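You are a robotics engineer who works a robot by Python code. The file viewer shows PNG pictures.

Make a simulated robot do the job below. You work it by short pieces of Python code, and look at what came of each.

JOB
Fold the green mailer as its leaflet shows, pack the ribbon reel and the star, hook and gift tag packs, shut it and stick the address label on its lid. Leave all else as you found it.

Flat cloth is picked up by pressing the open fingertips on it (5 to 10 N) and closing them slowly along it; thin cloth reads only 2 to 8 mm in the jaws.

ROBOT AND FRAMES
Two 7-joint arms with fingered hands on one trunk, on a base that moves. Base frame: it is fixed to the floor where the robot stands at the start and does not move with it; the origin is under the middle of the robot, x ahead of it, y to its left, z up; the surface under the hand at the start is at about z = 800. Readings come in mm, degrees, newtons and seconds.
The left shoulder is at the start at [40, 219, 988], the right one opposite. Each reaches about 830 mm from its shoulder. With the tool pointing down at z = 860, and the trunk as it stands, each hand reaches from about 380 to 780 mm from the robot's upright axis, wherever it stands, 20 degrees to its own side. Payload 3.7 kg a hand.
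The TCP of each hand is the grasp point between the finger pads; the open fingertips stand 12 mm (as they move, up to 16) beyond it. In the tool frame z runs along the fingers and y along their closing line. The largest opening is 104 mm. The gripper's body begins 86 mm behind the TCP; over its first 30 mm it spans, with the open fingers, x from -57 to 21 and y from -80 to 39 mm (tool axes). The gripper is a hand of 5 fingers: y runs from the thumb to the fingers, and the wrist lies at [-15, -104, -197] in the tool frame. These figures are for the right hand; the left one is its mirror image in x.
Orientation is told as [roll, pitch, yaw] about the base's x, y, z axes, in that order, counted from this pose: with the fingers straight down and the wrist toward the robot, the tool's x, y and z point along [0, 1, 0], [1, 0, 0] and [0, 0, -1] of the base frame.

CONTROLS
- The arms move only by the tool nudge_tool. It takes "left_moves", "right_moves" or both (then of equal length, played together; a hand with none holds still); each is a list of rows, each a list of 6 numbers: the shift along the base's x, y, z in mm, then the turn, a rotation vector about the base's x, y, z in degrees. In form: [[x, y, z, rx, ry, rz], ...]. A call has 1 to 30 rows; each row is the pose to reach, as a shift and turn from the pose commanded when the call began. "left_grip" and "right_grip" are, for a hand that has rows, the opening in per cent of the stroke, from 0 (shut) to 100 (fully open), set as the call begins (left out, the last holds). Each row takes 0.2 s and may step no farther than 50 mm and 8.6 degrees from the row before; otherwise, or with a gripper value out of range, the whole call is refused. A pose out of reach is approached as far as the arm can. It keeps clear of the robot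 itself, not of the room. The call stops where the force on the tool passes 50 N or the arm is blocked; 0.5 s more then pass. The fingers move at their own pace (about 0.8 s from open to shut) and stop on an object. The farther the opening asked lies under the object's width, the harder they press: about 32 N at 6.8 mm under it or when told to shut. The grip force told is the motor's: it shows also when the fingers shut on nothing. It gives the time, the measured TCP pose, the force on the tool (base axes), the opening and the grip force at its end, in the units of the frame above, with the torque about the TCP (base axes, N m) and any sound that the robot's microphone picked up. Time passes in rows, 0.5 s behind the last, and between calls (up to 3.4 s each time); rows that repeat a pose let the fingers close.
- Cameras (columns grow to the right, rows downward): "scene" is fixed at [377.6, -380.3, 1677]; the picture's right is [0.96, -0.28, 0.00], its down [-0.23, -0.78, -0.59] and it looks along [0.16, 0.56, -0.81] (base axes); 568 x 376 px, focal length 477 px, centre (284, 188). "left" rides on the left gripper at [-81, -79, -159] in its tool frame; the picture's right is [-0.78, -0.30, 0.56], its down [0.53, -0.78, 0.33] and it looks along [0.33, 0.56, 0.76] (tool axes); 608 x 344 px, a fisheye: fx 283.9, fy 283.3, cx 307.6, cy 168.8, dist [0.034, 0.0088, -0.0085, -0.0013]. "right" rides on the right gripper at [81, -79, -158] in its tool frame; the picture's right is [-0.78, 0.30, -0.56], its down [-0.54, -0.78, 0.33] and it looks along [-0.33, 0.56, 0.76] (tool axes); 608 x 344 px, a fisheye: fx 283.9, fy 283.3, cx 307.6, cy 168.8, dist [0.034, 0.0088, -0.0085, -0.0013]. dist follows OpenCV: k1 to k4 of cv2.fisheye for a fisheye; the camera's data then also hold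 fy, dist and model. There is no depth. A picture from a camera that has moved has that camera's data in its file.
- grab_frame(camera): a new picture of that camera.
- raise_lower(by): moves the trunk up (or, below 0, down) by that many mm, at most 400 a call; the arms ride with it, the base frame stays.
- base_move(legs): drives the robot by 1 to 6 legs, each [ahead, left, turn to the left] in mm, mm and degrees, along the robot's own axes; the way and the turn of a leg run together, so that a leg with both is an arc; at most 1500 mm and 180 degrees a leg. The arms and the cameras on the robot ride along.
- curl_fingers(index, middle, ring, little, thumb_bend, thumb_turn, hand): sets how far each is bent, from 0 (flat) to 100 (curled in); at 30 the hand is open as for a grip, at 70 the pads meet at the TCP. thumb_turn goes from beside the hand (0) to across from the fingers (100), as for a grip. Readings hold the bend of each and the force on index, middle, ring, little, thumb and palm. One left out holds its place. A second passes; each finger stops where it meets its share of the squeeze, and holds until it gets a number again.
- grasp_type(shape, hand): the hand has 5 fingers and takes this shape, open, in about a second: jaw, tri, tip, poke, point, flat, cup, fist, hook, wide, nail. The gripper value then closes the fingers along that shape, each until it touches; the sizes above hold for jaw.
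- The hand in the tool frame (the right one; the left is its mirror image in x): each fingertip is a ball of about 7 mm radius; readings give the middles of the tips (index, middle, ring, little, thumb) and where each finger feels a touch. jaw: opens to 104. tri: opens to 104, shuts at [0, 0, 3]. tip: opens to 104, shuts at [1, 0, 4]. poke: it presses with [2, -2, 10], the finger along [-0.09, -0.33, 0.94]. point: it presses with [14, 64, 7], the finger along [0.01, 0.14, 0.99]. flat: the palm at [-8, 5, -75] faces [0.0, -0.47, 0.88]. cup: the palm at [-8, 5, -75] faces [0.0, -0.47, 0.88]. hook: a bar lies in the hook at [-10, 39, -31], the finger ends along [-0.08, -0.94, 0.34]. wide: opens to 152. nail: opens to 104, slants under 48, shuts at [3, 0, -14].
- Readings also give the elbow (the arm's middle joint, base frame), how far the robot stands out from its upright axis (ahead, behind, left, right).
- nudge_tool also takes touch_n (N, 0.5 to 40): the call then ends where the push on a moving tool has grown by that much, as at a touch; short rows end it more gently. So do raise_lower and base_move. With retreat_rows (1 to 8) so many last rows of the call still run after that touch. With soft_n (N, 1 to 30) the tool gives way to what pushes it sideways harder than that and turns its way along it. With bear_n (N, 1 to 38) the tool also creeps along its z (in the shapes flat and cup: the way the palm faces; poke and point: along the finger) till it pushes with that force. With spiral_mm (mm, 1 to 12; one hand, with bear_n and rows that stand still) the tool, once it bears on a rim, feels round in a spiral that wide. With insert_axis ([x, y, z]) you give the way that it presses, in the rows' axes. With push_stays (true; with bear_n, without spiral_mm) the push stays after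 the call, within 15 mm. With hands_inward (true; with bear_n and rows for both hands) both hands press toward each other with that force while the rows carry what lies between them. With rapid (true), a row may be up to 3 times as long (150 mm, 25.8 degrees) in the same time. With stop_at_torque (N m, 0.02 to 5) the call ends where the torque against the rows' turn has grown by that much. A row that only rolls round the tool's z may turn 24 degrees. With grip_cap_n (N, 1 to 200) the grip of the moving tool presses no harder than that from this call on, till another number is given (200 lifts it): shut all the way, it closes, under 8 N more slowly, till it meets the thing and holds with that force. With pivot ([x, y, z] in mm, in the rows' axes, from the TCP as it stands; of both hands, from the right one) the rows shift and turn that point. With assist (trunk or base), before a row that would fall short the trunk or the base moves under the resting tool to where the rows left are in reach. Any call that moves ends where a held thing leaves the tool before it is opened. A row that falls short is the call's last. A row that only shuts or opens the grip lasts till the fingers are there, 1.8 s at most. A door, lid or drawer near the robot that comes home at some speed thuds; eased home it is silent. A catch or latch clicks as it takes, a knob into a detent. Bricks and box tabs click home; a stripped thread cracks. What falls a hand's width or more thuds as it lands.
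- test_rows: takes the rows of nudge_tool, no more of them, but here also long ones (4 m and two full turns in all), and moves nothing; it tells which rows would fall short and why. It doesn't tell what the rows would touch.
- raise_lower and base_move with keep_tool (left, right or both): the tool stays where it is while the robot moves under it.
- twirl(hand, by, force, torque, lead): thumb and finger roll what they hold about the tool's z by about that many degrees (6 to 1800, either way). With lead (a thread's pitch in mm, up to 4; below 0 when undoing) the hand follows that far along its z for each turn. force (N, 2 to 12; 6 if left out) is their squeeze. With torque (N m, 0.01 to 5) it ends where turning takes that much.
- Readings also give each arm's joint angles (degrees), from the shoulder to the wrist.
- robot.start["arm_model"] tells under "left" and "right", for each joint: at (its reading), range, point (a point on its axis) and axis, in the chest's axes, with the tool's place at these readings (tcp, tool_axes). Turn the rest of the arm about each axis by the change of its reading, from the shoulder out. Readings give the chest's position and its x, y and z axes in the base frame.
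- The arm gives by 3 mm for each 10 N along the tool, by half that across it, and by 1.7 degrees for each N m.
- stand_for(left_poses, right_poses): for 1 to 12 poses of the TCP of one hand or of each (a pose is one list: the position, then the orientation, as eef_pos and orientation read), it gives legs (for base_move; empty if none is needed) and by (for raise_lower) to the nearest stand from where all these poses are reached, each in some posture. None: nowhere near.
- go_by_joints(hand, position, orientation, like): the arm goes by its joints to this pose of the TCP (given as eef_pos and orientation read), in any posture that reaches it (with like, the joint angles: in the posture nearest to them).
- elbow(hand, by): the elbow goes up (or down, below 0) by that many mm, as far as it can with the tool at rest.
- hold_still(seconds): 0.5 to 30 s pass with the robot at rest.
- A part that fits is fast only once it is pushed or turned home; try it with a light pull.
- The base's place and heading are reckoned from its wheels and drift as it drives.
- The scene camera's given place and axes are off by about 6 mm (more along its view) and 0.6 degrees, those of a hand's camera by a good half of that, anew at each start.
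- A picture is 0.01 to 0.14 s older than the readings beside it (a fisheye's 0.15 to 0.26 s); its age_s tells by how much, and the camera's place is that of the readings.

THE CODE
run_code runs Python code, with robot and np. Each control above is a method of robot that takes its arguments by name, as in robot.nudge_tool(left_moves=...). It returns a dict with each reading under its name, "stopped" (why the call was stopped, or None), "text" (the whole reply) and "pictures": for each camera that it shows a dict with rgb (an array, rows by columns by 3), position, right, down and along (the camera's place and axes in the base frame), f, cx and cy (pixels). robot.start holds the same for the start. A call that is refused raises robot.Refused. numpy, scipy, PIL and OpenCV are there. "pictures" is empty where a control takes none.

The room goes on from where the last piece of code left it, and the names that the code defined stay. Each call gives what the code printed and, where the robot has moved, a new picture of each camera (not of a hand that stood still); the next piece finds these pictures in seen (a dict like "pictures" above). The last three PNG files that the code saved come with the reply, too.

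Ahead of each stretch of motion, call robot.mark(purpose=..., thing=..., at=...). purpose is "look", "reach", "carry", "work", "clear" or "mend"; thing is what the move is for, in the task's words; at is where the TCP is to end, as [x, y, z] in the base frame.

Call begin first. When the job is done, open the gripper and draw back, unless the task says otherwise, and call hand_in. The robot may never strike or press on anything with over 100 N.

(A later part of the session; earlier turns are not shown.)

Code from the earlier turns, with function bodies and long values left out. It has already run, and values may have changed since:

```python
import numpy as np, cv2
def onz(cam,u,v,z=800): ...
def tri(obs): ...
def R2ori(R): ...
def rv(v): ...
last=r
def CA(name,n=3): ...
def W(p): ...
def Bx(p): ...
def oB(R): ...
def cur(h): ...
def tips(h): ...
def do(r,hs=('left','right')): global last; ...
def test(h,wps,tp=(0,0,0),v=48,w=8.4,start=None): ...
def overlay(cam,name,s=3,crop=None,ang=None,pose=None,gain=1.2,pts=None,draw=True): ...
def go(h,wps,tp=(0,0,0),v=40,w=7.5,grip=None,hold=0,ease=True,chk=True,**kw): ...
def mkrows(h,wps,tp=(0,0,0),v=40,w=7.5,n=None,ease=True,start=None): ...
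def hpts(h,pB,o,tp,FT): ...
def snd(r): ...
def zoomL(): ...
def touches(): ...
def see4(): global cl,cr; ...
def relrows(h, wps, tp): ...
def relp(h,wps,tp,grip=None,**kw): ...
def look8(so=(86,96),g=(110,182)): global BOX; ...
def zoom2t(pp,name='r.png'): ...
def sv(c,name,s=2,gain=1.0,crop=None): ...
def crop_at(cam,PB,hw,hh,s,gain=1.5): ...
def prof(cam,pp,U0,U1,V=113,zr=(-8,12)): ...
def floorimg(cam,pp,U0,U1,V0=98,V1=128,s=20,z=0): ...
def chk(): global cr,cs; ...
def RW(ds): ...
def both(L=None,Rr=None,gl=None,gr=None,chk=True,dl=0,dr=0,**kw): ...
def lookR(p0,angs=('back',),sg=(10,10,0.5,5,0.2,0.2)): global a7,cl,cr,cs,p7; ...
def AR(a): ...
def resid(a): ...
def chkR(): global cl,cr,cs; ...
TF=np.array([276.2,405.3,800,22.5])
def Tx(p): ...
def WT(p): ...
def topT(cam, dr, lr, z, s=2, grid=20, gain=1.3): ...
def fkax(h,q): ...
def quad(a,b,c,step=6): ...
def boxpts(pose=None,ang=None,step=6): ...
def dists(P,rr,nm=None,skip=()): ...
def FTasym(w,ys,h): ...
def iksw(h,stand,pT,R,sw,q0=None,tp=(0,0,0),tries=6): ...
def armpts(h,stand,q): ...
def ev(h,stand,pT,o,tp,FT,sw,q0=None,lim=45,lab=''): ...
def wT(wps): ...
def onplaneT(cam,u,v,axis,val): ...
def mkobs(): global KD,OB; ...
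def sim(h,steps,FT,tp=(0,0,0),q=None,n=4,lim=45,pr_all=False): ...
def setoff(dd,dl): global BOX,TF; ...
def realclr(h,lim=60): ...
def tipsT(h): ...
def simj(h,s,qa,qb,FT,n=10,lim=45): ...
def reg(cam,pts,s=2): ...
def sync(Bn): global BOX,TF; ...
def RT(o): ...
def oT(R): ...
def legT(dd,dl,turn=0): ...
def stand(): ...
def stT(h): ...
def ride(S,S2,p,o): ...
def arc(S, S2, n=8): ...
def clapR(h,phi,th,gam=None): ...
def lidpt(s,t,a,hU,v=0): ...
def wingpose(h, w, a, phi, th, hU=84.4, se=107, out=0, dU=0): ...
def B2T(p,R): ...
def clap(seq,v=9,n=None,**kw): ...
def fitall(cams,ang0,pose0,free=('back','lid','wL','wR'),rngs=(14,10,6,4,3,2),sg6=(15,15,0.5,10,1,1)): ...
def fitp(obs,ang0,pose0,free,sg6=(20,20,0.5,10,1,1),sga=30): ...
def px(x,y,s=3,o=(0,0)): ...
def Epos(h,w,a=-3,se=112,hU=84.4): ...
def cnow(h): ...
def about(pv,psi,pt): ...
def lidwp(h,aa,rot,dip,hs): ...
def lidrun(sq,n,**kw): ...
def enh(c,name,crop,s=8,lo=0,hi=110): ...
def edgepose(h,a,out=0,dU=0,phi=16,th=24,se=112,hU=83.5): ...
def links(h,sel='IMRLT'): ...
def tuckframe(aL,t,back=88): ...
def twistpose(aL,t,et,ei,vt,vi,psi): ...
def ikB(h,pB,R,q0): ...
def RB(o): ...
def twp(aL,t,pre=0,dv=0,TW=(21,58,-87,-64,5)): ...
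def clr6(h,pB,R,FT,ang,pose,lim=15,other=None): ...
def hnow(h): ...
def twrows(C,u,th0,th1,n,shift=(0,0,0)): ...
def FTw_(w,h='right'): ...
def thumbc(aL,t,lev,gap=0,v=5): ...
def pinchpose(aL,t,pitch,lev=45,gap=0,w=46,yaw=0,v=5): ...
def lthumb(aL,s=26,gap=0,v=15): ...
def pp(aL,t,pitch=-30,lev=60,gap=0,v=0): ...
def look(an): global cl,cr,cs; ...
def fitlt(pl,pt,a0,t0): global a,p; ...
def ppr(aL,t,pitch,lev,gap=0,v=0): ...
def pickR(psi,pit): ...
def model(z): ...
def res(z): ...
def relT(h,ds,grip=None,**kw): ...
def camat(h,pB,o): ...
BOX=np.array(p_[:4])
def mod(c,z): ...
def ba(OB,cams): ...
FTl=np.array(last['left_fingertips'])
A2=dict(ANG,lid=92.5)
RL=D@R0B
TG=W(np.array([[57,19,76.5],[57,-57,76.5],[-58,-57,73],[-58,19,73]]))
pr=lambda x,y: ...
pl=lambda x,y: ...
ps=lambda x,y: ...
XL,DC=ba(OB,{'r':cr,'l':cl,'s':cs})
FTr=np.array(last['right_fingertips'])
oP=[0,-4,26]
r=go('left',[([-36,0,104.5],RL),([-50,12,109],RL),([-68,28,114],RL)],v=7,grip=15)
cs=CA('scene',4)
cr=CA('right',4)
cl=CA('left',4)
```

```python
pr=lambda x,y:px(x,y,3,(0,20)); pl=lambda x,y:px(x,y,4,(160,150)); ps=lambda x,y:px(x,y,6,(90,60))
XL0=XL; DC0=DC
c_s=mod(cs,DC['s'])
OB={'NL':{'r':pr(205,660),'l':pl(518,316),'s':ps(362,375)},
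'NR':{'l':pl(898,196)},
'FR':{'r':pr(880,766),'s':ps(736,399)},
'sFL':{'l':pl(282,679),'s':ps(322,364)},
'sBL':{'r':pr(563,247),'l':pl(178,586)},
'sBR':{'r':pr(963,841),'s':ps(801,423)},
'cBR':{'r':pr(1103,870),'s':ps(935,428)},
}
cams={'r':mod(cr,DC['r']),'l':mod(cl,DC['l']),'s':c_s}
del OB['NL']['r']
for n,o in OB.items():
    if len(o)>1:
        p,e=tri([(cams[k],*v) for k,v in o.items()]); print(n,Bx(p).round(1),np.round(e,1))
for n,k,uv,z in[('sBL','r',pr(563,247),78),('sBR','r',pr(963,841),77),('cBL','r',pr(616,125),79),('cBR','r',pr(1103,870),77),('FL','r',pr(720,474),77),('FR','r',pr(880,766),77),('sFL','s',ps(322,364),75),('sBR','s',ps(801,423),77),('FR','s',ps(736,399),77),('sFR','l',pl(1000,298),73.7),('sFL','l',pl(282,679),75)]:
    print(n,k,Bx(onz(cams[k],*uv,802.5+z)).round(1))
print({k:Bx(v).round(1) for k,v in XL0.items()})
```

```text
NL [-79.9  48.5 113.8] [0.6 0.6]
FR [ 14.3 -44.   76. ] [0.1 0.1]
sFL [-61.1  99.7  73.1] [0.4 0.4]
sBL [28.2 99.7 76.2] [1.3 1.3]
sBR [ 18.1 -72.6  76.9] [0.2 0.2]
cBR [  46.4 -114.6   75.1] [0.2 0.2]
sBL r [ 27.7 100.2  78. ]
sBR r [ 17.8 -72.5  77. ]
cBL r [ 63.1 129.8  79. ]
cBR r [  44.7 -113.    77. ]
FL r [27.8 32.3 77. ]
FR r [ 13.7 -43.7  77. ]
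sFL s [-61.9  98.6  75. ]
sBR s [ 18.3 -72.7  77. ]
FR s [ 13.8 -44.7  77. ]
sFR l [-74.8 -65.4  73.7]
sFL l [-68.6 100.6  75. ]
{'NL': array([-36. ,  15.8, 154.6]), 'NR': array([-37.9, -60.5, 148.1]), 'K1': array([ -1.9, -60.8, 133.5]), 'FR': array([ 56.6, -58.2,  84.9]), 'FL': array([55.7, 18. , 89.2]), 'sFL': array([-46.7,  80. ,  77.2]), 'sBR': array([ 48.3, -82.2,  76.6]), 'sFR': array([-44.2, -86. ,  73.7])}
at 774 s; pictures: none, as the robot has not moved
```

```python
STAR={'sFL':(-46.7,80),'sBR':(48.3,-82.2),'sFR':(-44.2,-86),'sBL':(42.3,84.5)}
def refit(obs):
    global BOX
    A=np.array([STAR[k] for k in obs]); Bq=np.array([obs[k][:2] for k in obs]); a=A-A.mean(0); b=Bq-Bq.mean(0)
    th=np.degrees(np.arctan2((a[:,0]*b[:,1]-a[:,1]*b[:,0]).sum(),(a*b).sum())); t=Bq.mean(0)-(rv([0,0,th])[:2,:2]@A.mean(0))
    print('shift',t.round(1),round(th,1),'res',(Bq-(A@rv([0,0,th])[:2,:2].T+t)).round(1).tolist())
    BOX=np.r_[W([t[0],t[1],0]),BOX[3]+th]; print('BOX T',Tx(BOX[:3]).round(),round(BOX[3]-TF[3],1))
FLw,FRw=W([27.8,32.3,77]),W([13.9,-44,77])
refit({'sFL':np.array([-61.4,99.4]),'sBR':np.array([18,-72.6]),'sBL':np.array([28,100])})
TG=W(np.array([[57,19,76.5],[57,-57,76.5],[-58,-57,73],[-58,19,73]])); pose6=np.r_[BOX,0,0]
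print('far edge',Bx(FLw).round(1),Bx(FRw).round(1))
pl0,Rl0=cur('left'); print(Bx(pl0).round(1),oB(Rl0).round(1),Bx(cur('right')[0]).round(1))
RL1=rv([0,0,-BOX[3]])@Rl0
for z in(104,):
    print(clr6('left',np.array([-34,-2,z]),rv([0,0,5])@RL1,FTl,A2,pose6,lim=20))
robot.mark(purpose='mend',thing='address label: pinch it again',at=pl0.round().tolist())
pr0=Bx(cur('right')[0])
L_=mkrows('left',[(Bx(pl0)+[0,0,-3],RL1)],n=6); R_=mkrows('right',[(pr0+[0,-2,14],oB(cur('right')[1])),([58,-80,118],oP)],n=6)
r=both(L_,R_,gl=0)
touches()
cr=CA('right',3); cl=CA('left',3); overlay(mod(cr,DC['r']),'r.png',3,crop=(0,20,400,344),pts=TG,draw=False,gain=1)
overlay(mod(cl,DC['l']),'l.png',4,crop=(200,140,530,344),pts=TG,draw=False,gain=1.5)
```

```text
shift [-22.2  16.3] -5.2 res [[0.1, -0.7], [-0.5, -2.6], [0.4, 3.4]]
BOX T [ 79. -29.   2.] 10.6
far edge [48.3 20.5 77. ] [ 41.3 -56.8  77. ]
[-47.7   7.1 114.1] [-24.9 -62.2 -28.4] [ 63.8 -28.3  88.5]
{'front': (14, 'T1', [-180, 33]), 'lid': (11, 'T2', [285, 11]), 'tuck': (16, 'T1', [275, 33])}
t 776.7 stopped: None | chest z 1199.3 base [0.5, 129.0, 3.8]
  left tcpB [-46.5   7.1 110.8] oB [-25.  -62.2 -28.5] FB [0.4 0.7 0.2] w 3.1 ff [4.3, 3.6, 0.0, 0.1, 7.2, 0.0] q [-35  70 -32 122  71  60 -23] elb [-202.  410.  292.]
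  right tcpB [ 58.1 -82.3 115.5] oB [ 0.1 -4.2 26.1] FB [-0.3 -0.3  0.4] w 5.4 ff [0.0, 0.1, 0.0, 0.0, 0.0, 0.1] q [ 72  -6 -85  74  54 -54  28] elb [-255. -355.  306.]
  >> left_touch [[-7.6, -1.2, 1.5], [8.9, -1.8, 1.7], None, None, [-0.3, -2.2, 2.0]]
  >> left joints allow a turn about the tool's z of [170.0, -70.0]
  >> right joints allow a turn about the tool's z of [60.0, -60.0]
left touch [[-52.0, 1.6, 110.6], [-39.6, 11.7, 106.7], None, None, [-46.6, 5.9, 108.1]]
at 777 s; pictures: scene, right, left, r.png, l.png
```

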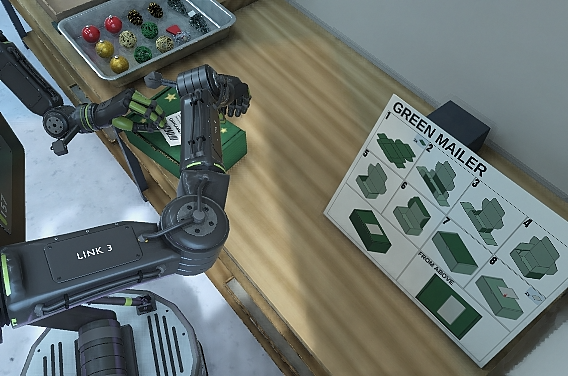

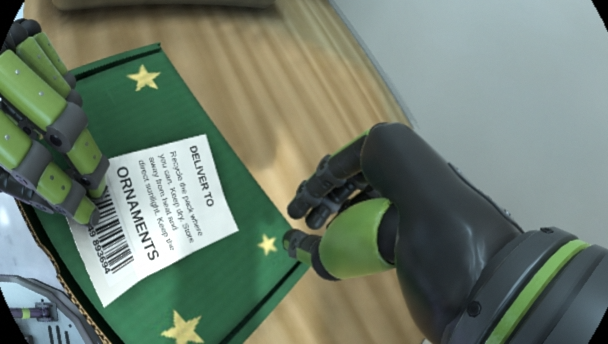

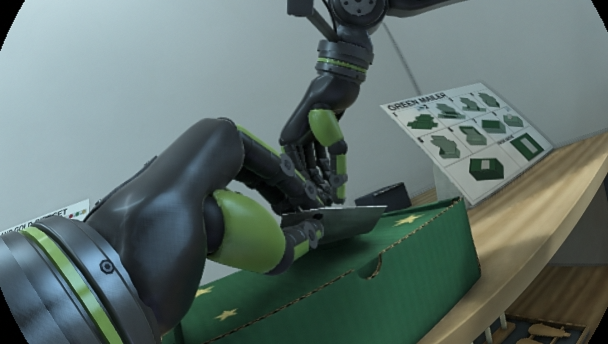

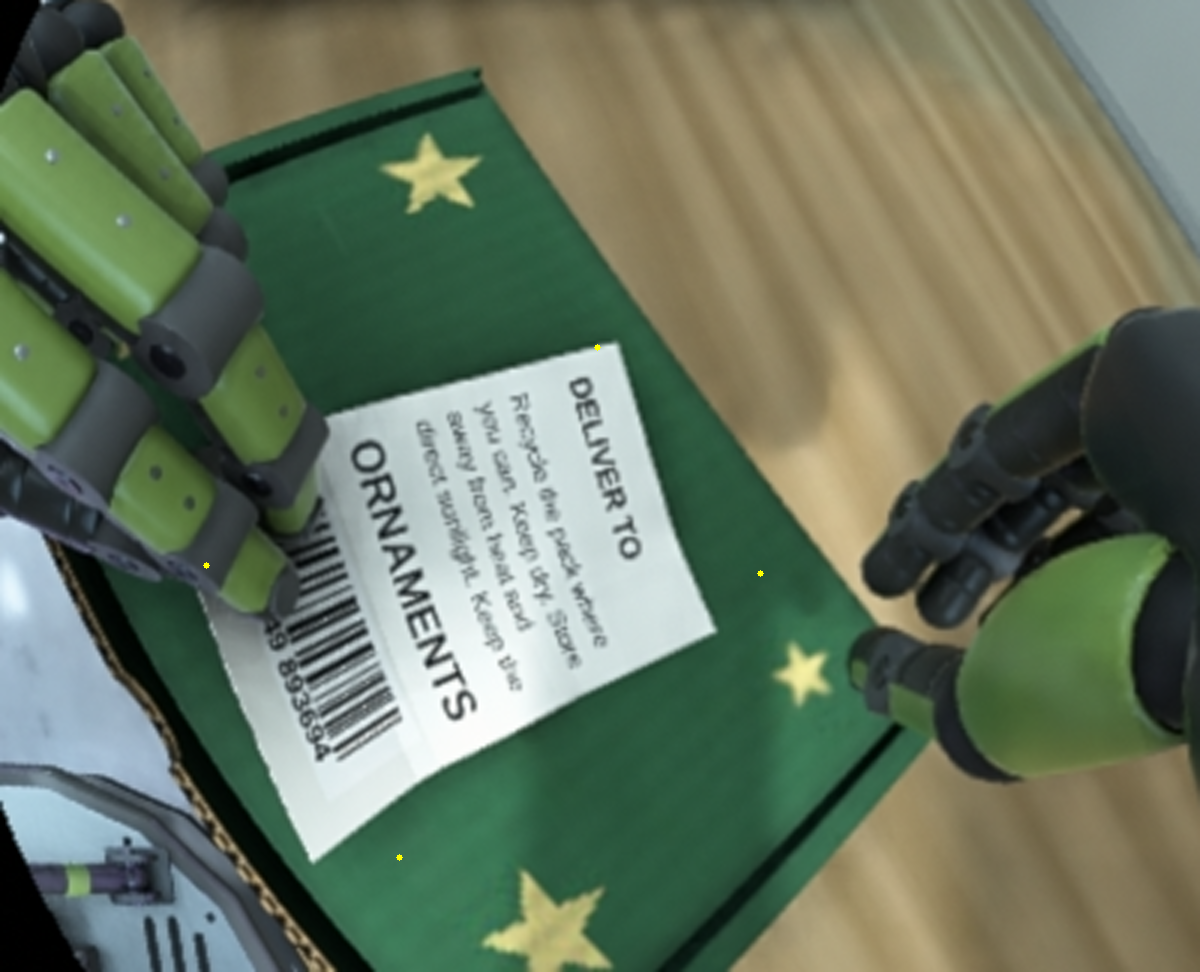

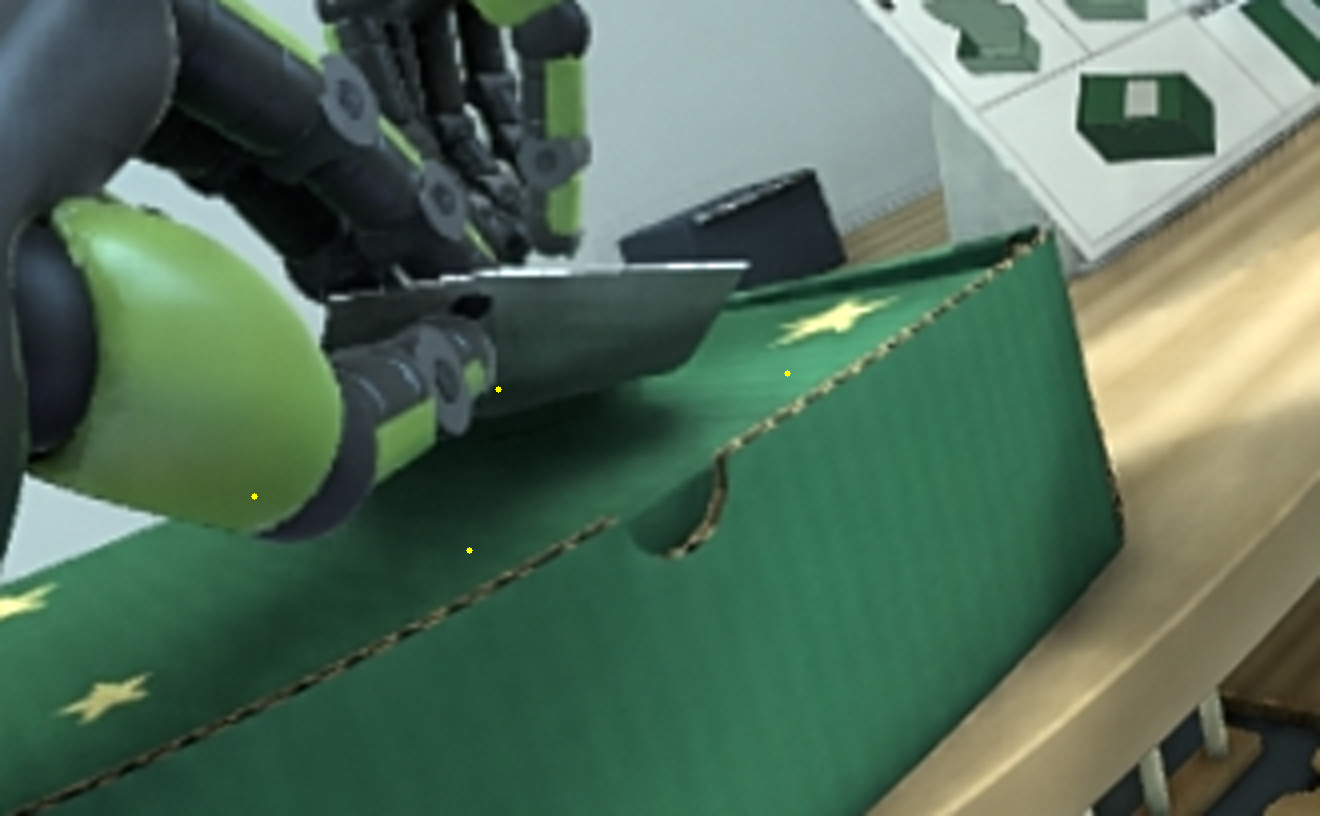

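```python
cs=CA('scene',4); sv(cs,'s.png',6,1.2,crop=(110,60,260,200))
pr=lambda x,y:px(x,y,3,(0,20)); pl=lambda x,y:px(x,y,4,(200,140))
cams={'r':mod(cr,DC['r']),'l':mod(cl,DC['l']),'s':mod(cs,DC['s'])}
OB={'NR':{'r':pr(313,863),'l':pl(750,263)},'K1':{'r':pr(417,785),'l':pl(690,365)},'sBL':{'r':pr(433,177),'l':pl(8,606)},'sFR':{'r':pr(552,930),'l':pl(835,321)}}
for n,o in OB.items():
    p,e=tri([(cams[k],*v) for k,v in o.items()]); print(n,Bx(p).round(1),np.round(e,1))
for n,k,uv,z in[('sBL','r',pr(433,177),78),('sBR','r',pr(803,674),77),('sFR','r',pr(552,930),74),('FR','r',pr(717,632),77),('FL','r',pr(618,342),77),('FL','r',pr(618,342),87),('FL','r',pr(618,342),97)]:
    print(n,k,Bx(onz(cams[k],*uv,802.5+z)).round(1))
```

```text
NR [-71.6 -46.6  98. ] [0.8 0.8]
K1 [-44.8 -46.5  80.5] [1. 1.]
sBL [42.2 87.  77.1] [0.8 0.8]
sFR [-42.1 -90.4  72.8] [0.2 0.2]
sBL r [42.1 87.2 78. ]
sBR r [ 48.3 -84.9  77. ]
sFR r [-42.3 -90.3  74. ]
FR r [ 36.1 -62.   77. ]
FL r [63.3 17.5 77. ]
FL r [57.2 14.2 87. ]
FL r [51.1 10.9 97. ]
at 777 s; pictures: s.png
```

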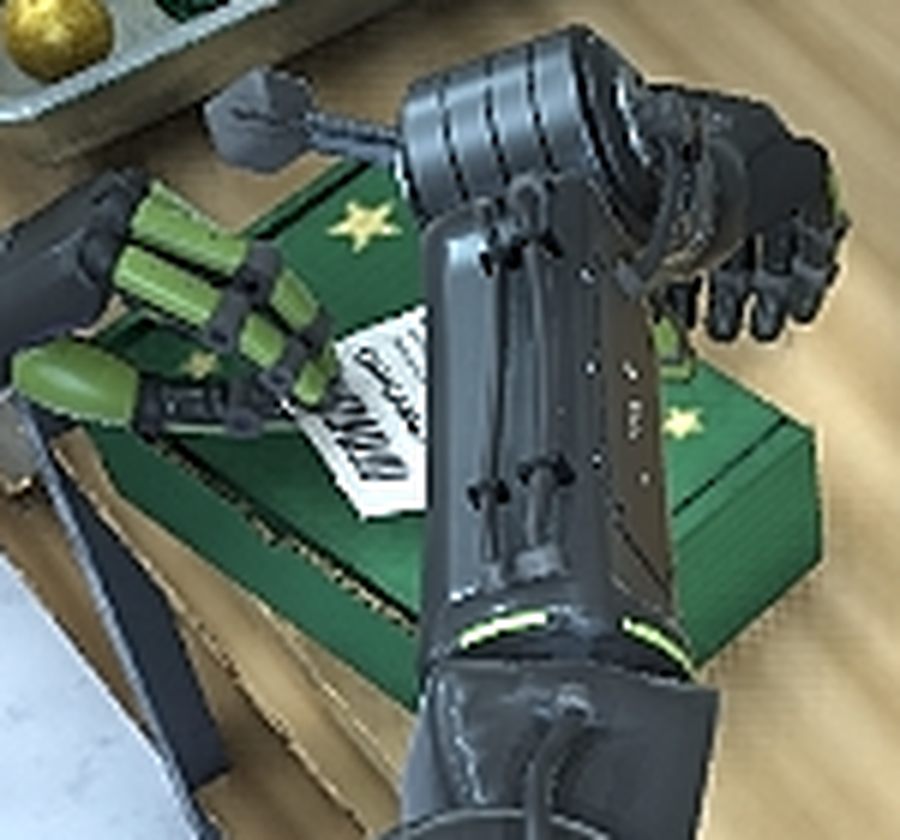

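```python
refit({'sBL':np.array([42.2,87.1]),'sBR':np.array([48.3,-84.9]),'sFR':np.array([-42.2,-90.3])})
TG=W(np.array([[57,19,76.5],[57,-57,76.5],[-58,-57,73],[-58,19,73]])); pose6=np.r_[BOX,0,0]
pl0,Rl0=cur('left'); RL1=rv([0,0,-BOX[3]])@Rl0
for rx,ry in[(-13,0),(-13,4),(-10,0),(-10,4),(-7,0)]:
    R=rv([0,ry,0])@rv([rx,0,0])@rv([0,0,10.5])@RL1
    print(rx,ry,R2ori(R).round(1),clr6('left',np.array([-36,-2,106]),R,FTl,A2,pose6,lim=20))
RL2=rv([0,3,0])@rv([-11,0,0])@rv([0,0,10.5])@RL1
p1=np.array([-18,-2,160.]); test('left',[(Bx(pl0)+[4,0,22],RL1),(p1,RL2),([-36,-2,106],RL2)])
print(clr6('left',p1,RL2,FTl,A2,pose6,lim=-50,other=hnow('right')))
```

```text
shift [ 0.2 -1.7] 0.8 res [[0.9, 3.7], [-1.4, -1.7], [0.5, -2.0]]
BOX T [ 80. -30.   2.] 11.5
-13 0 [-53.6 -63.6   6.7] {'front': (7, 'T1', [-176, 34]), 'lid': (8, 'T1', [308, 29]), 'tuck': (11, 'T1', [281, 29]), 'ssL': (18, 'palmL', [-96, 217])}
-13 4 [-52.7 -59.6   5.9] {'front': (10, 'T1', [-178, 29]), 'lid': (11, 'T1', [308, 29]), 'tuck': (14, 'T1', [278, 29])}
-10 0 [-46.9 -63.8   0.6] {'front': (9, 'T1', [-177, 29]), 'lid': (10, 'T1', [308, 29]), 'tuck': (13, 'T1', [279, 29])}
-10 4 [-46.8 -59.8   0.6] {'front': (12, 'T1', [-179, 29]), 'lid': (13, 'T1', [308, 29]), 'tuck': (15, 'T1', [276, 29])}
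-7 0 [-40.1 -63.7  -5.4] {'front': (11, 'T1', [-178, 29]), 'lid': (11, 'T1', [308, 29]), 'tuck': (14, 'T1', [278, 29])}
every row is in reach
left fingertips at the last pose, as now bent (base frame): [[332.0, 394.0, 913.0], [333.0, 409.0, 907.0], [270.0, 437.0, 915.0], [266.0, 449.0, 912.0], [327.0, 398.0, 902.0]]
{}
at 777 s; pictures: scene
```

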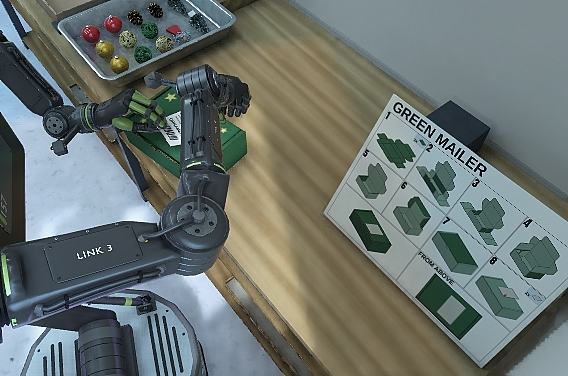

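```python
p1=np.array([-20,-2,154.])
robot.mark(purpose='mend',thing='address label: square it over the lid',at=W(p1).round().tolist())
r=go('left',[(Bx(pl0)+[5,-1,22],rv([-5,0,3])@RL1),(p1,RL2)],v=9,w=3.5)
cs=CA('scene',3); cr=CA('right',3); cl=CA('left',3)
overlay(mod(cs,DC['s']),'s.png',6,crop=(110,60,260,200),pts=TG,draw=False)
overlay(mod(cr,DC['r']),'r.png',3,crop=(0,20,400,344),pts=TG,draw=False,gain=1)
overlay(mod(cl,DC['l']),'l.png',4,crop=(200,140,530,344),pts=TG,draw=False,gain=1.5)
```

```text
t 778.8 stopped: None | chest z 1199.3 base [0.5, 129.0, 3.8]
  left tcpB [-20.   -0.1 153.3] oB [-48.9 -60.8   2.6] FB [ 0.1 -0.2  0. ] w 3.1 ff [4.1, 3.7, 0.0, 0.0, 7.3, 0.0] q [-33  63 -28 128  81  62 -28] elb [-218.  406.  258.]
  >> left_touch [[-6.8, -0.9, 1.6], [9.2, -2.2, 1.6], None, None, [0.4, -2.0, 1.7]]
  >> left joints allow a turn about the tool's z of [170.0, -60.0]
at 779 s; pictures: scene, left, s.png, r.png, l.png
```

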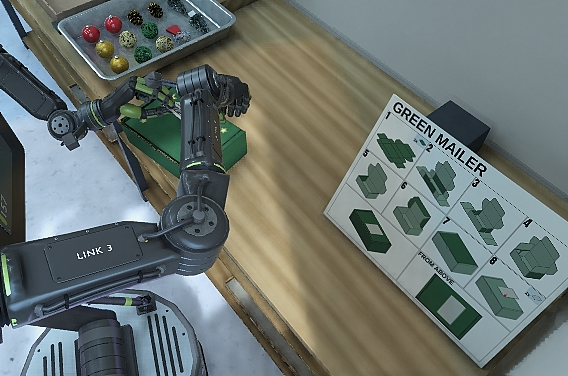

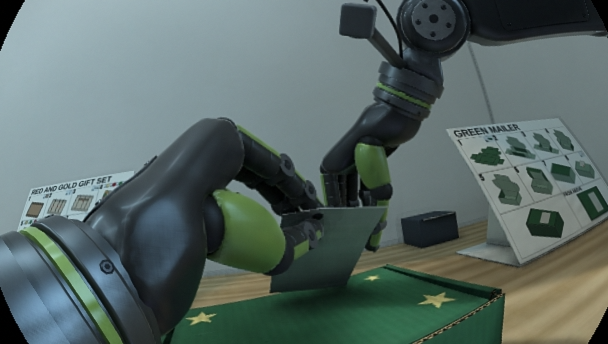

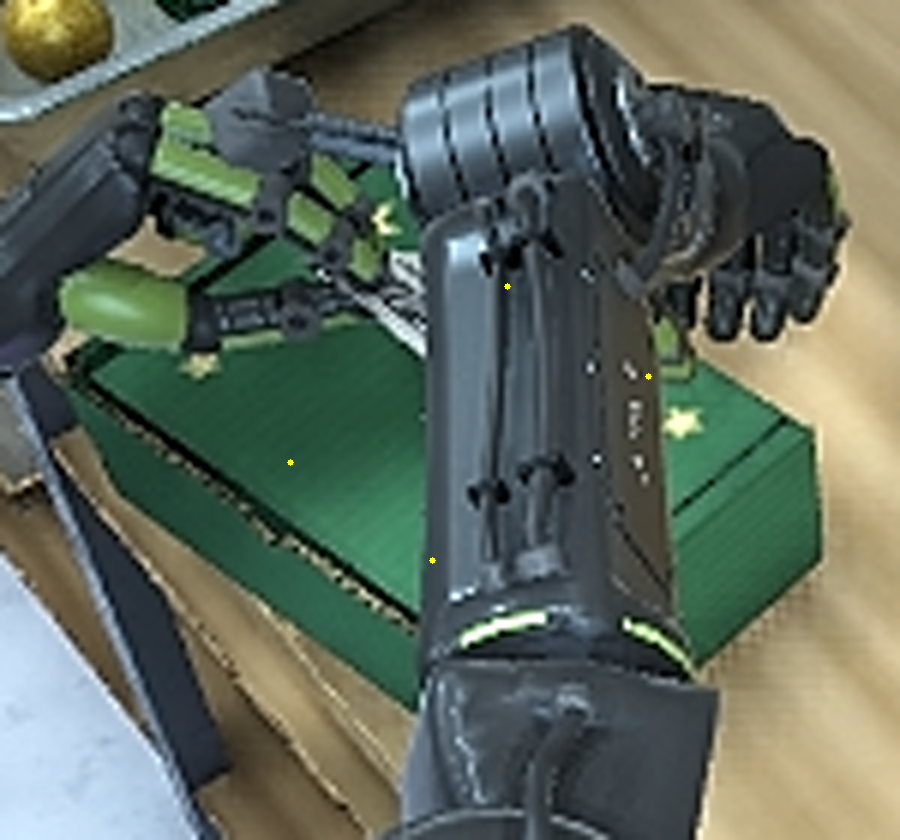

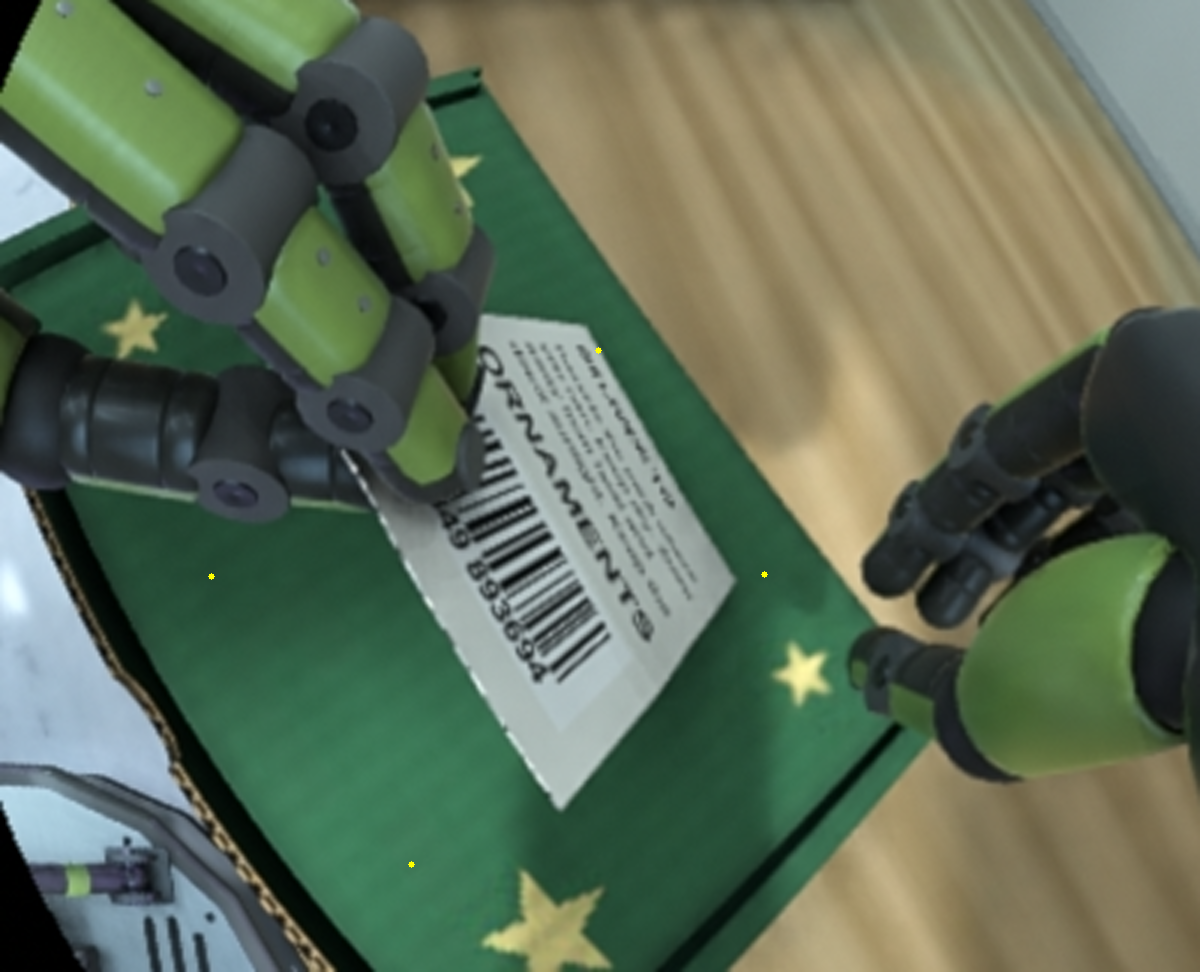

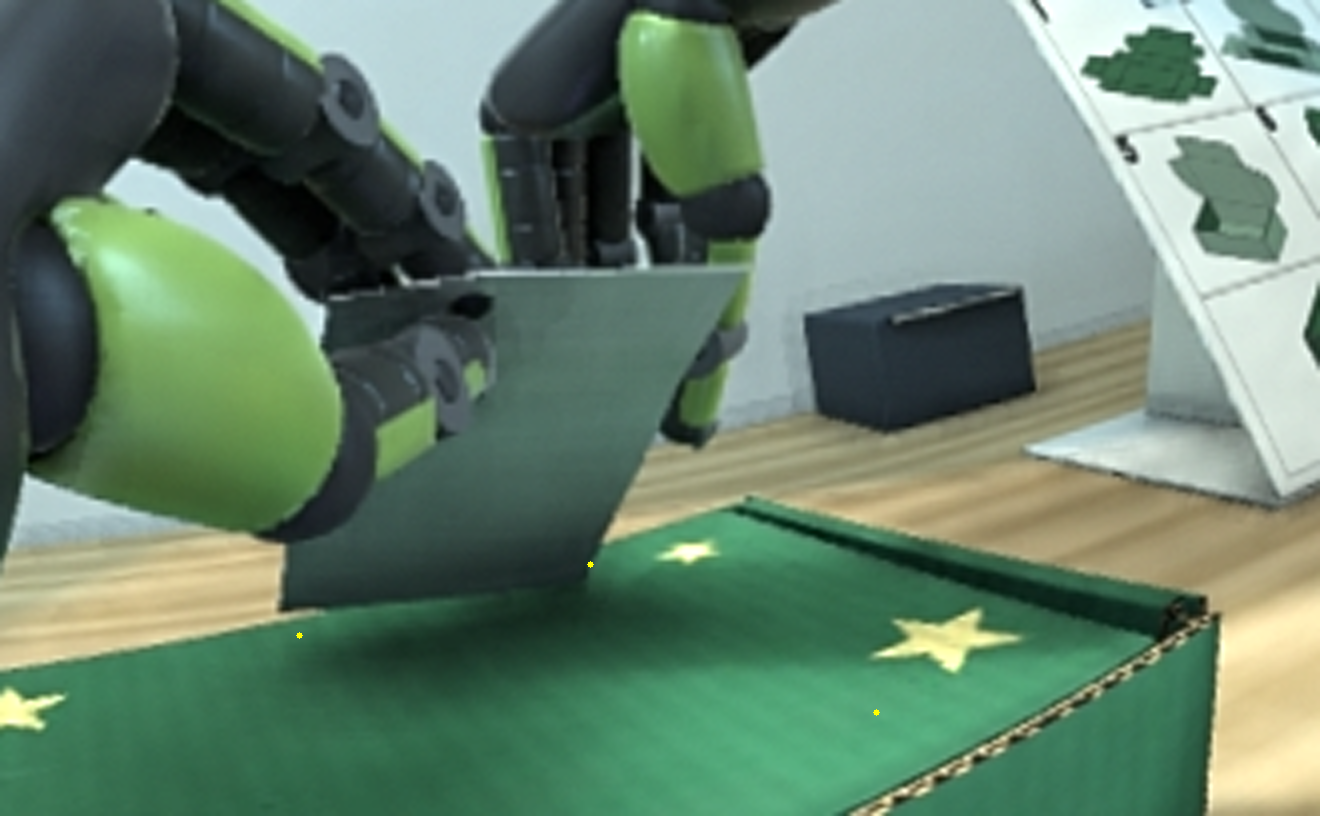

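```python
pr=lambda x,y:px(x,y,3,(0,20)); pl=lambda x,y:px(x,y,4,(200,140)); ps=lambda x,y:px(x,y,6,(110,60))
OB={'NR':{'r':pr(561,813),'l':pl(750,266)},'FR':{'r':pr(737,580),'l':pl(586,582)},'FL':{'r':pr(587,326),'l':pl(279,611)},
'NL':{'l':pl(327,298),'s':ps(311,268)},
'sBR':{'r':pr(803,674),'l':pl(689,552),'s':ps(681,423)},'sFR':{'r':pr(552,930),'l':pl(948,640)},'sFL':{'r':pr(135,329),'s':ps(201,364)},'sBL':{'r':pr(433,177),'l':pl(12,709)},'cBR':{'l':pl(751,496),'s':ps(815,428)}}
XL,DC=ba(OB,{'r':cr,'l':cl,'s':cs})
print(tips('left').round(1)); touches()
```

```text
cam [[ 0.7  1.1 -0.1 -0.2 -0.1  0.1]
 [-0.5 -1.4  0.   0.5  0.  -0.2]
 [-4.4  8.8  3.2  0.5  0.3 -0.1]] rms 0.37
NR [-36.3 -60.5 152.1]
FR [ 50.1 -54.2  75.4]
FL [52.1 21.8 86.9]
NL [-26.2  13.9 159.9]
sBR [ 48.7 -84.1  75.4]
sFR [-42.6 -89.2  71.5]
sFL [-48.5  68.8  93.6]
sBL [42.2 85.7 78.6]
cBR [  80.6 -124.1   75.1]
[[-21.7  -8.1 158. ]
 [-11.7   4.4 151.7]
 [-46.1  64.3 160.7]
 [-42.3  75.8 157.9]
 [-22.8  -1.  147.4]]
left touch [[-23.8, -6.0, 154.5], [-14.4, 5.0, 147.5], None, None, [-19.7, -1.1, 150.9]]
at 779 s; pictures: none, as the robot has not moved
```

```python
pl0,Rl0=cur('left'); RL2=rv([0,0,-BOX[3]])@Rl0; FTl=np.array(last['left_fingertips'])
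RL3=rv([-2.5,0,0])@rv([0,0,1.5])@RL2
pf=np.array([-35,-1.5,106.])
print(clr6('left',pf,RL3,FTl,A2,pose6,lim=20))
FTo=np.array([[-9.2,14.4,4.7],[8.8,15.8,3.8],[25.0,-6.6,-55.8],[36.6,-8.8,-62.4],[0.2,-14.9,4.0]])
th=pf+RL3@FTo[4]; print('thumb open',th.round(1),clr6('left',pf,RL3,FTo,A2,pose6,lim=20))
for oPx in[(0,-2,26),(0,-2,40),(8,-2,40),(0,-2,55)]:
    oth=hpts('right',np.array([35,-19,87.]),oPx,(0,0,0),FTr)
    print(oPx,[(a,clr6('left',th+[0,0,3]-rv([a,0,0])@RL3@FTo[4],rv([a,0,0])@RL3,FTo,A2,pose6,lim=-50,other=oth).get('hand')) for a in(0,20,35,45,55)])
    test('right',[([35,-19,110],oPx),([35,-19,84],oPx)])
test('left',[(pf,RL3)]+[(th+[0,0,3]-rv([a,0,0])@RL3@FTo[4],rv([a,0,0])@RL3) for a in(20,35,45,55)])
```

```text
{'front': (10, 'T1', [-179, 35]), 'lid': (11, 'T1', [308, 30]), 'tuck': (14, 'T1', [278, 30])}
thumb open [-39.6  -5.3  91.8] {'front': (6, 'T1', [-174, 29]), 'lid': (7, 'T2', [289, 8]), 'tuck': (10, 'T1', [282, 29])}
(0, -2, 26) [(0, (25, 'I3', 'T1')), (20, (19, 'M3', 'T1')), (35, (15, 'M2', 'T1')), (45, (10, 'palmM', 'cam')), (55, (3, 'palmL', 'cam'))]
every row is in reach
right fingertips at the last pose, as now bent (base frame): [[396.0, 441.0, 885.0], [411.0, 433.0, 885.0], [426.0, 425.0, 889.0], [440.0, 420.0, 901.0], [391.0, 419.0, 885.0]]
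(0, -2, 40) [(0, (30, 'I3', 'T1')), (20, (25, 'M3', 'T1')), (35, (21, 'palmI', 'cam')), (45, (15, 'palmI', 'cam')), (55, (10, 'palmM', 'cam'))]
every row is in reach
right fingertips at the last pose, as now bent (base frame): [[393.0, 440.0, 885.0], [409.0, 436.0, 885.0], [426.0, 433.0, 889.0], [441.0, 431.0, 901.0], [393.0, 418.0, 885.0]]
(8, -2, 40) [(0, (36, 'I3', 'T1')), (20, (31, 'M3', 'T1')), (35, (27, 'M3', 'T1')), (45, (24, 'M3', 'T1')), (55, (21, 'M2', 'T1'))]
every row is in reach
right fingertips at the last pose, as now bent (base frame): [[392.0, 440.0, 886.0], [409.0, 436.0, 884.0], [426.0, 433.0, 885.0], [442.0, 431.0, 895.0], [393.0, 418.0, 886.0]]
(0, -2, 55) [(0, (37, 'I3', 'T1')), (20, (32, 'M3', 'T1')), (35, (28, 'M3', 'T1')), (45, (24, 'M2', 'T1')), (55, (19, 'palmI', 'cam'))]
every row is in reach
right fingertips at the last pose, as now bent (base frame): [[390.0, 439.0, 885.0], [407.0, 439.0, 885.0], [424.0, 440.0, 889.0], [439.0, 442.0, 901.0], [396.0, 418.0, 885.0]]
every row is in reach
left fingertips at the last pose, as now bent (base frame): [[343.0, 381.0, 906.0], [342.0, 397.0, 912.0], [296.0, 399.0, 964.0], [294.0, 409.0, 971.0], [333.0, 391.0, 904.0]]
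at 779 s; pictures: scene
```

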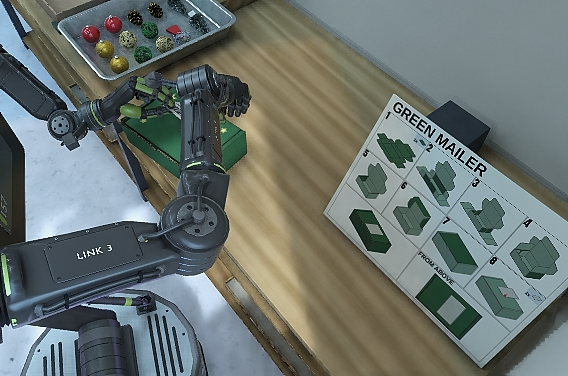

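```python
oP=[4,-2,50]; pf=np.array([-35.5,0,106.])
wl=[([-19,0,146],RL3),([-27,0,130],RL3),([-32.5,0,117],RL3),(pf,RL3)]
robot.mark(purpose='carry',thing='address label onto the lid',at=W(pf).round().tolist())
n=10
r=both(mkrows('left',wl,n=n),mkrows('right',[([42,-62,116],oP)],n=n))
cr=CA('right',3); cl=CA('left',3)
overlay(mod(cr,DC['r']),'r.png',3,crop=(0,20,400,344),pts=TG,draw=False,gain=1)
overlay(mod(cl,DC['l']),'l.png',4,crop=(200,140,530,344),pts=TG,draw=False,gain=1.5)
```

```text
t 781.3 stopped: None | chest z 1199.7 base [0.5, 129.0, 3.8]
  left tcpB [-37.2  -2.5 106.6] oB [-53.9 -60.3   8.4] FB [-0.   0.3  0.1] w 2.5 ff [4.1, 3.8, 0.0, 0.0, 7.1, 0.0] q [-30  54 -34 119  72  64 -22] elb [-247.  390.  222.]
  right tcpB [ 43.4 -60.  117.7] oB [ 3.9 -2.1 50. ] FB [-0.3  0.5 -0.1] w 5.4 ff [0.0, 0.1, 0.0, 0.0, 0.1, 0.0] q [ 75 -10 -85  62  87 -52 -14] elb [-251. -337.  320.]
  >> left_touch [[-7.1, -1.6, 1.8], [7.5, -1.8, 2.2], None, None, [-0.1, -2.3, 2.7]]
  >> left joints allow a turn about the tool's z of [150.0, -90.0]
  >> right joints allow a turn about the tool's z of [80.0, -30.0]
at 781 s; pictures: scene, right, left, r.png, l.png
```

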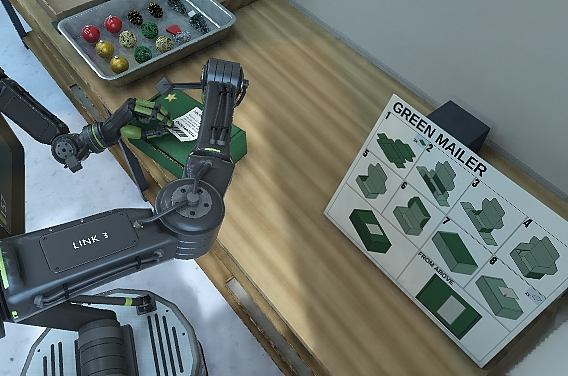

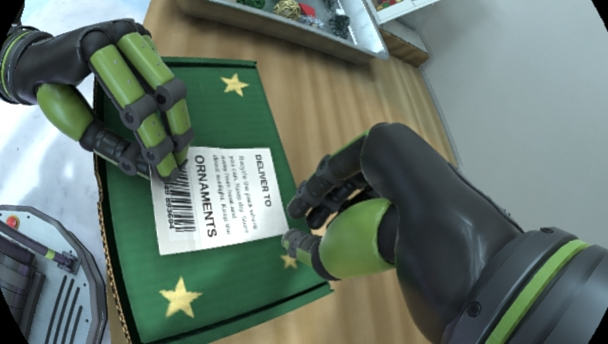

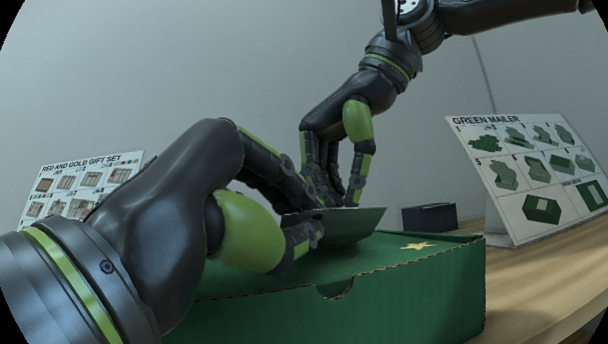

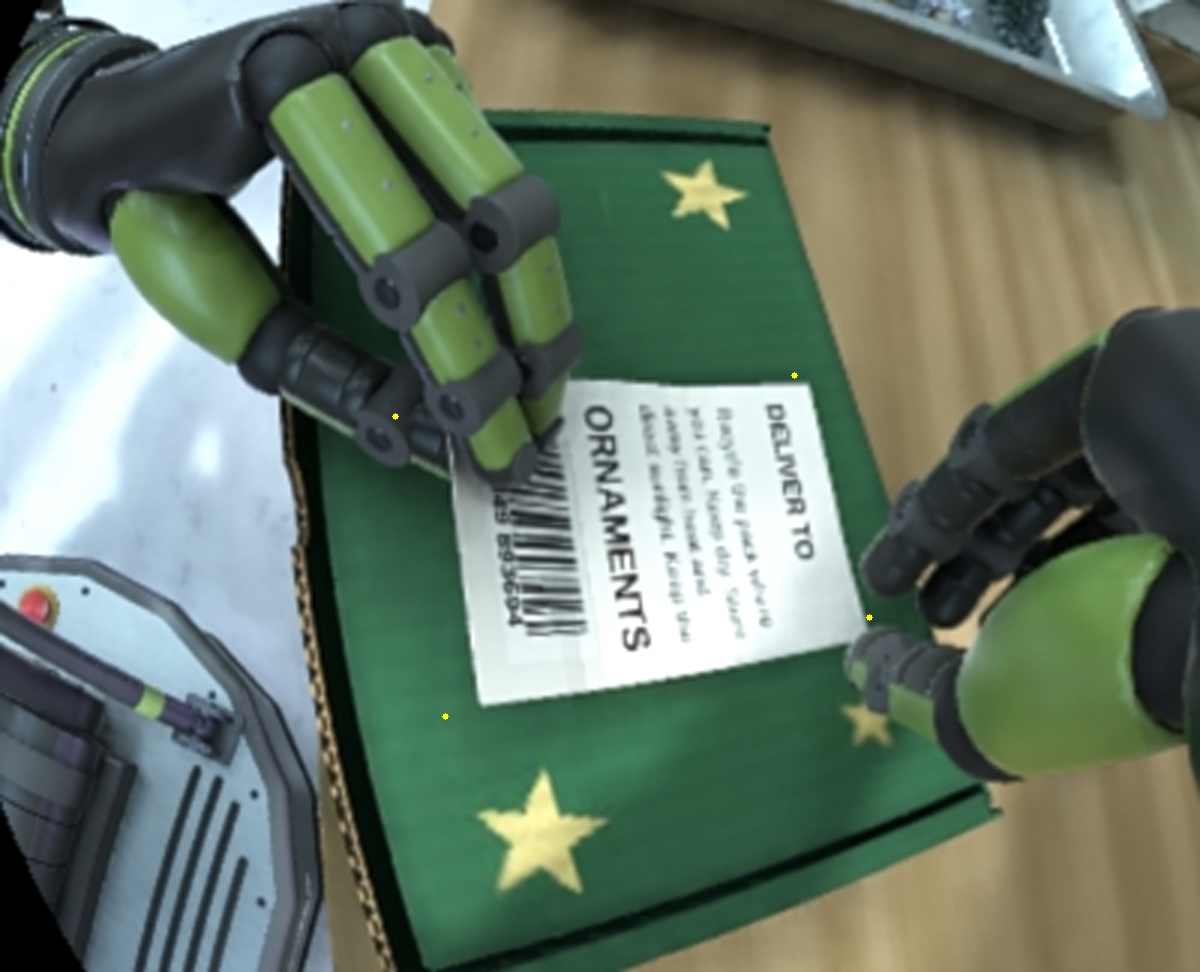

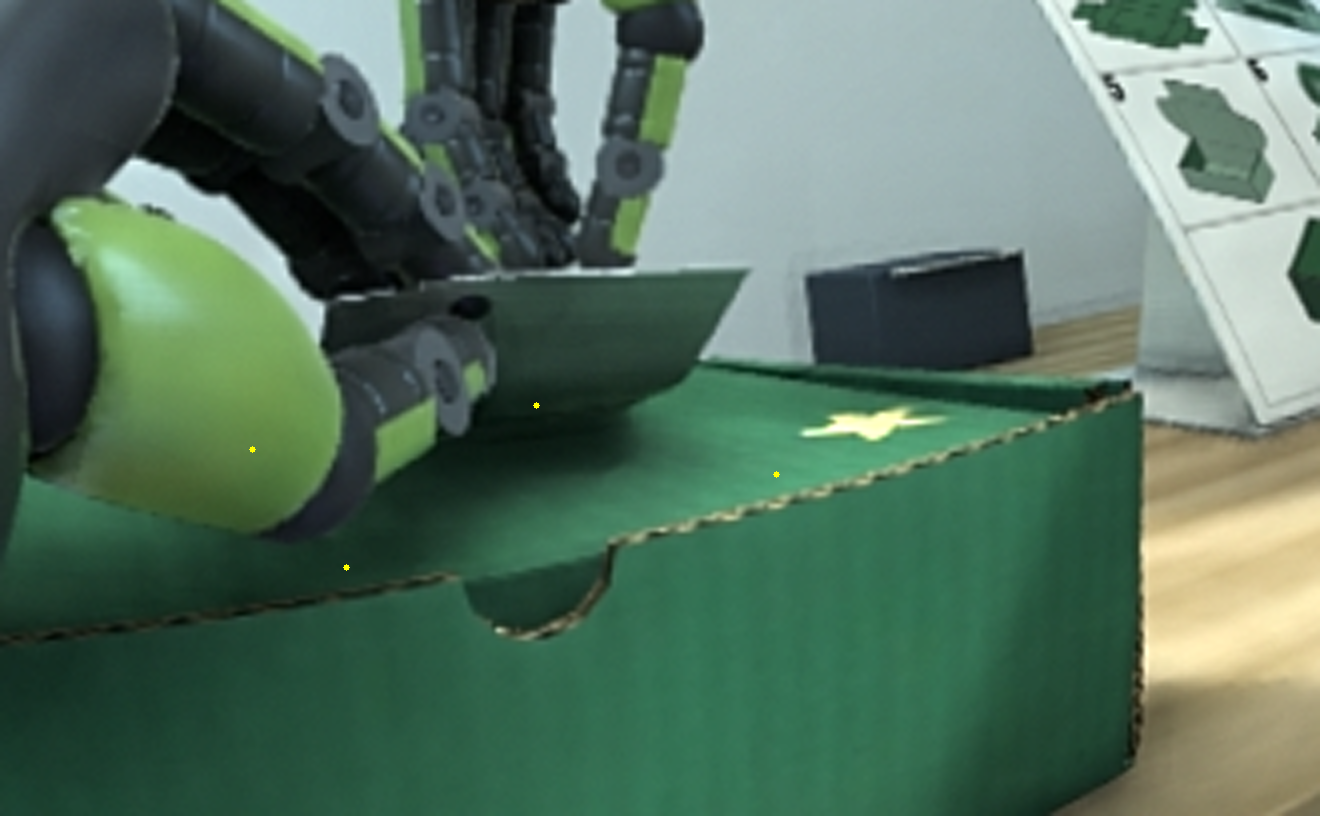

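```python
c=mod(cr,DC['r']); c2=mod(cl,DC['l'])
for n,uv,z in[('sBL',pr(704,194),78),('sBR',pr(867,718),76),('sFR',pr(542,836),72.5),('cBL',pr(770,125),80),('cBR',pr(1001,812),77),('Redge',pr(845,645),76),('Redge2',pr(740,667),76),('FL',pr(809,383),78),('FL',pr(809,383),84),('Fedge',pr(865,600),77)]:
    print(n,Bx(onz(c,*uv,802.5+z)).round(1))
print(Bx(tri([(c,*pr(480,706)),(c2,*pl(750,268))])[0]).round(1),Bx(tri([(c,*pr(590,691)),(c2,*pl(690,375))])[0]).round(1))
```

```text
sBL [42.6 86.  78. ]
sBR [ 46.9 -83.5  76. ]
sFR [-42.9 -88.9  72.5]
cBL [ 73.9 117.7  80. ]
cBR [  77.7 -122.    77. ]
Redge [ 47.3 -62.7  76. ]
Redge2 [ 16.2 -61.4  76. ]
FL [60.4 15.3 78. ]
FL [56.7 12.5 84. ]
Fedge [ 57.1 -52.   77. ]
[-51.8 -60.5 109.3] [-25.4 -59.9  88.6]
at 781 s; pictures: none, as the robot has not moved
```

```python
pl0,Rl0=cur('left'); RL3=rv([0,0,-BOX[3]])@Rl0
pP=np.array([34,-18,92.])
robot.mark(purpose='work',thing='press the address label onto the lid',at=W([34,-18,86]).round().tolist())
n=6
r=both(mkrows('left',[(Bx(pl0)+[0.5,4,-1],rv([0,0,0.5])@RL3)],n=n),mkrows('right',[([35,-24,106],oP),(pP,oP)],n=n))
r=do(robot.nudge_tool(right_moves=[[0,0,0,0,0,0]]*10,bear_n=18,push_stays=True),('right',))
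print(tips('right').round(1)); touches(); snd(r); print(r['left_ft_force'],r['left_finger forces'])
cr=CA('right',3); cl=CA('left',3)
overlay(mod(cr,DC['r']),'r.png',3,crop=(0,20,400,344),pts=TG,draw=False,gain=1)
overlay(mod(cl,DC['l']),'l.png',4,crop=(200,140,530,344),pts=TG,draw=False,gain=1.5)
```

```text
t 783.0 stopped: None | chest z 1199.6 base [0.5, 129.0, 3.8]
  left tcpB [-36.1   3.6 104.7] oB [-53.9 -60.2   8.6] FB [-0.1 -0.3  0.2] w 2.6 ff [4.1, 3.9, 0.0, 0.0, 7.3, 0.0] q [-30  54 -34 119  72  65 -22] elb [-245.  390.  221.]
  right tcpB [ 32.4 -17.3  92.2] oB [ 4.  -1.9 49.9] FB [-0.3 -0.   0. ] w 5.4 ff [0.1, 0.1, 0.1, 0.0, 0.0, 0.1] q [ 72 -14 -88  61  82 -49 -10] elb [-245. -308.  306.]
  >> left_touch [[-6.3, -0.6, 1.9], [9.6, -3.1, 2.2], None, None, [0.5, -2.0, 1.5]]
  >> left joints allow a turn about the tool's z of [150.0, -90.0]
  >> right joints allow a turn about the tool's z of [60.0, -20.0]
t 785.5 stopped: None | chest z 1199.9 base [0.5, 129.1, 3.8]
  right tcpB [ 32.8 -15.2  86.9] oB [ 3.7 -2.5 49.9] FB [-1.5  0.1 14.5] w 5.9 ff [6.1, 4.6, 0.0, 0.0, 5.9, 0.0] q [ 71 -14 -88  60  81 -48 -10] elb [-247. -306.  299.]
  >> left_mean force [0.41, 0.09, -0.23]
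  >> left_touch [[-6.8, -0.9, 1.9], [9.0, -1.6, 2.9], None, None, [1.7, -2.8, 2.4]]
  >> right_mean force [0.27, -0.9, 14.55]
  >> right_still pressing with 18
  >> right_touch [[2.3, 6.0, 8.5], [-15.0, 2.8, 9.1], None, None, [2.8, -5.0, 8.6]]
  >> right joints allow a turn about the tool's z of [60.0, -20.0]
[[ 31.8  -6.5  85.1]
 [ 45.  -17.   84.8]
 [ 61.2 -24.2  85.2]
 [ 74.5 -33.7  95.9]
 [ 29.7 -18.4  86.2]]
left touch [[-41.2, -2.2, 107.0], [-31.4, 7.9, 99.8], None, None, [-36.7, 3.2, 101.8]]
right touch [[34.7, -8.5, 78.8], [45.9, -22.0, 77.0], None, None, [27.2, -16.6, 78.3]]
SOUND: [] []
[0.4, 0.6, 0.6] [4.1, 4.2, 0.0, 0.1, 8.4, 0.1]
at 785 s; pictures: scene, right, left, r.png, l.png
```

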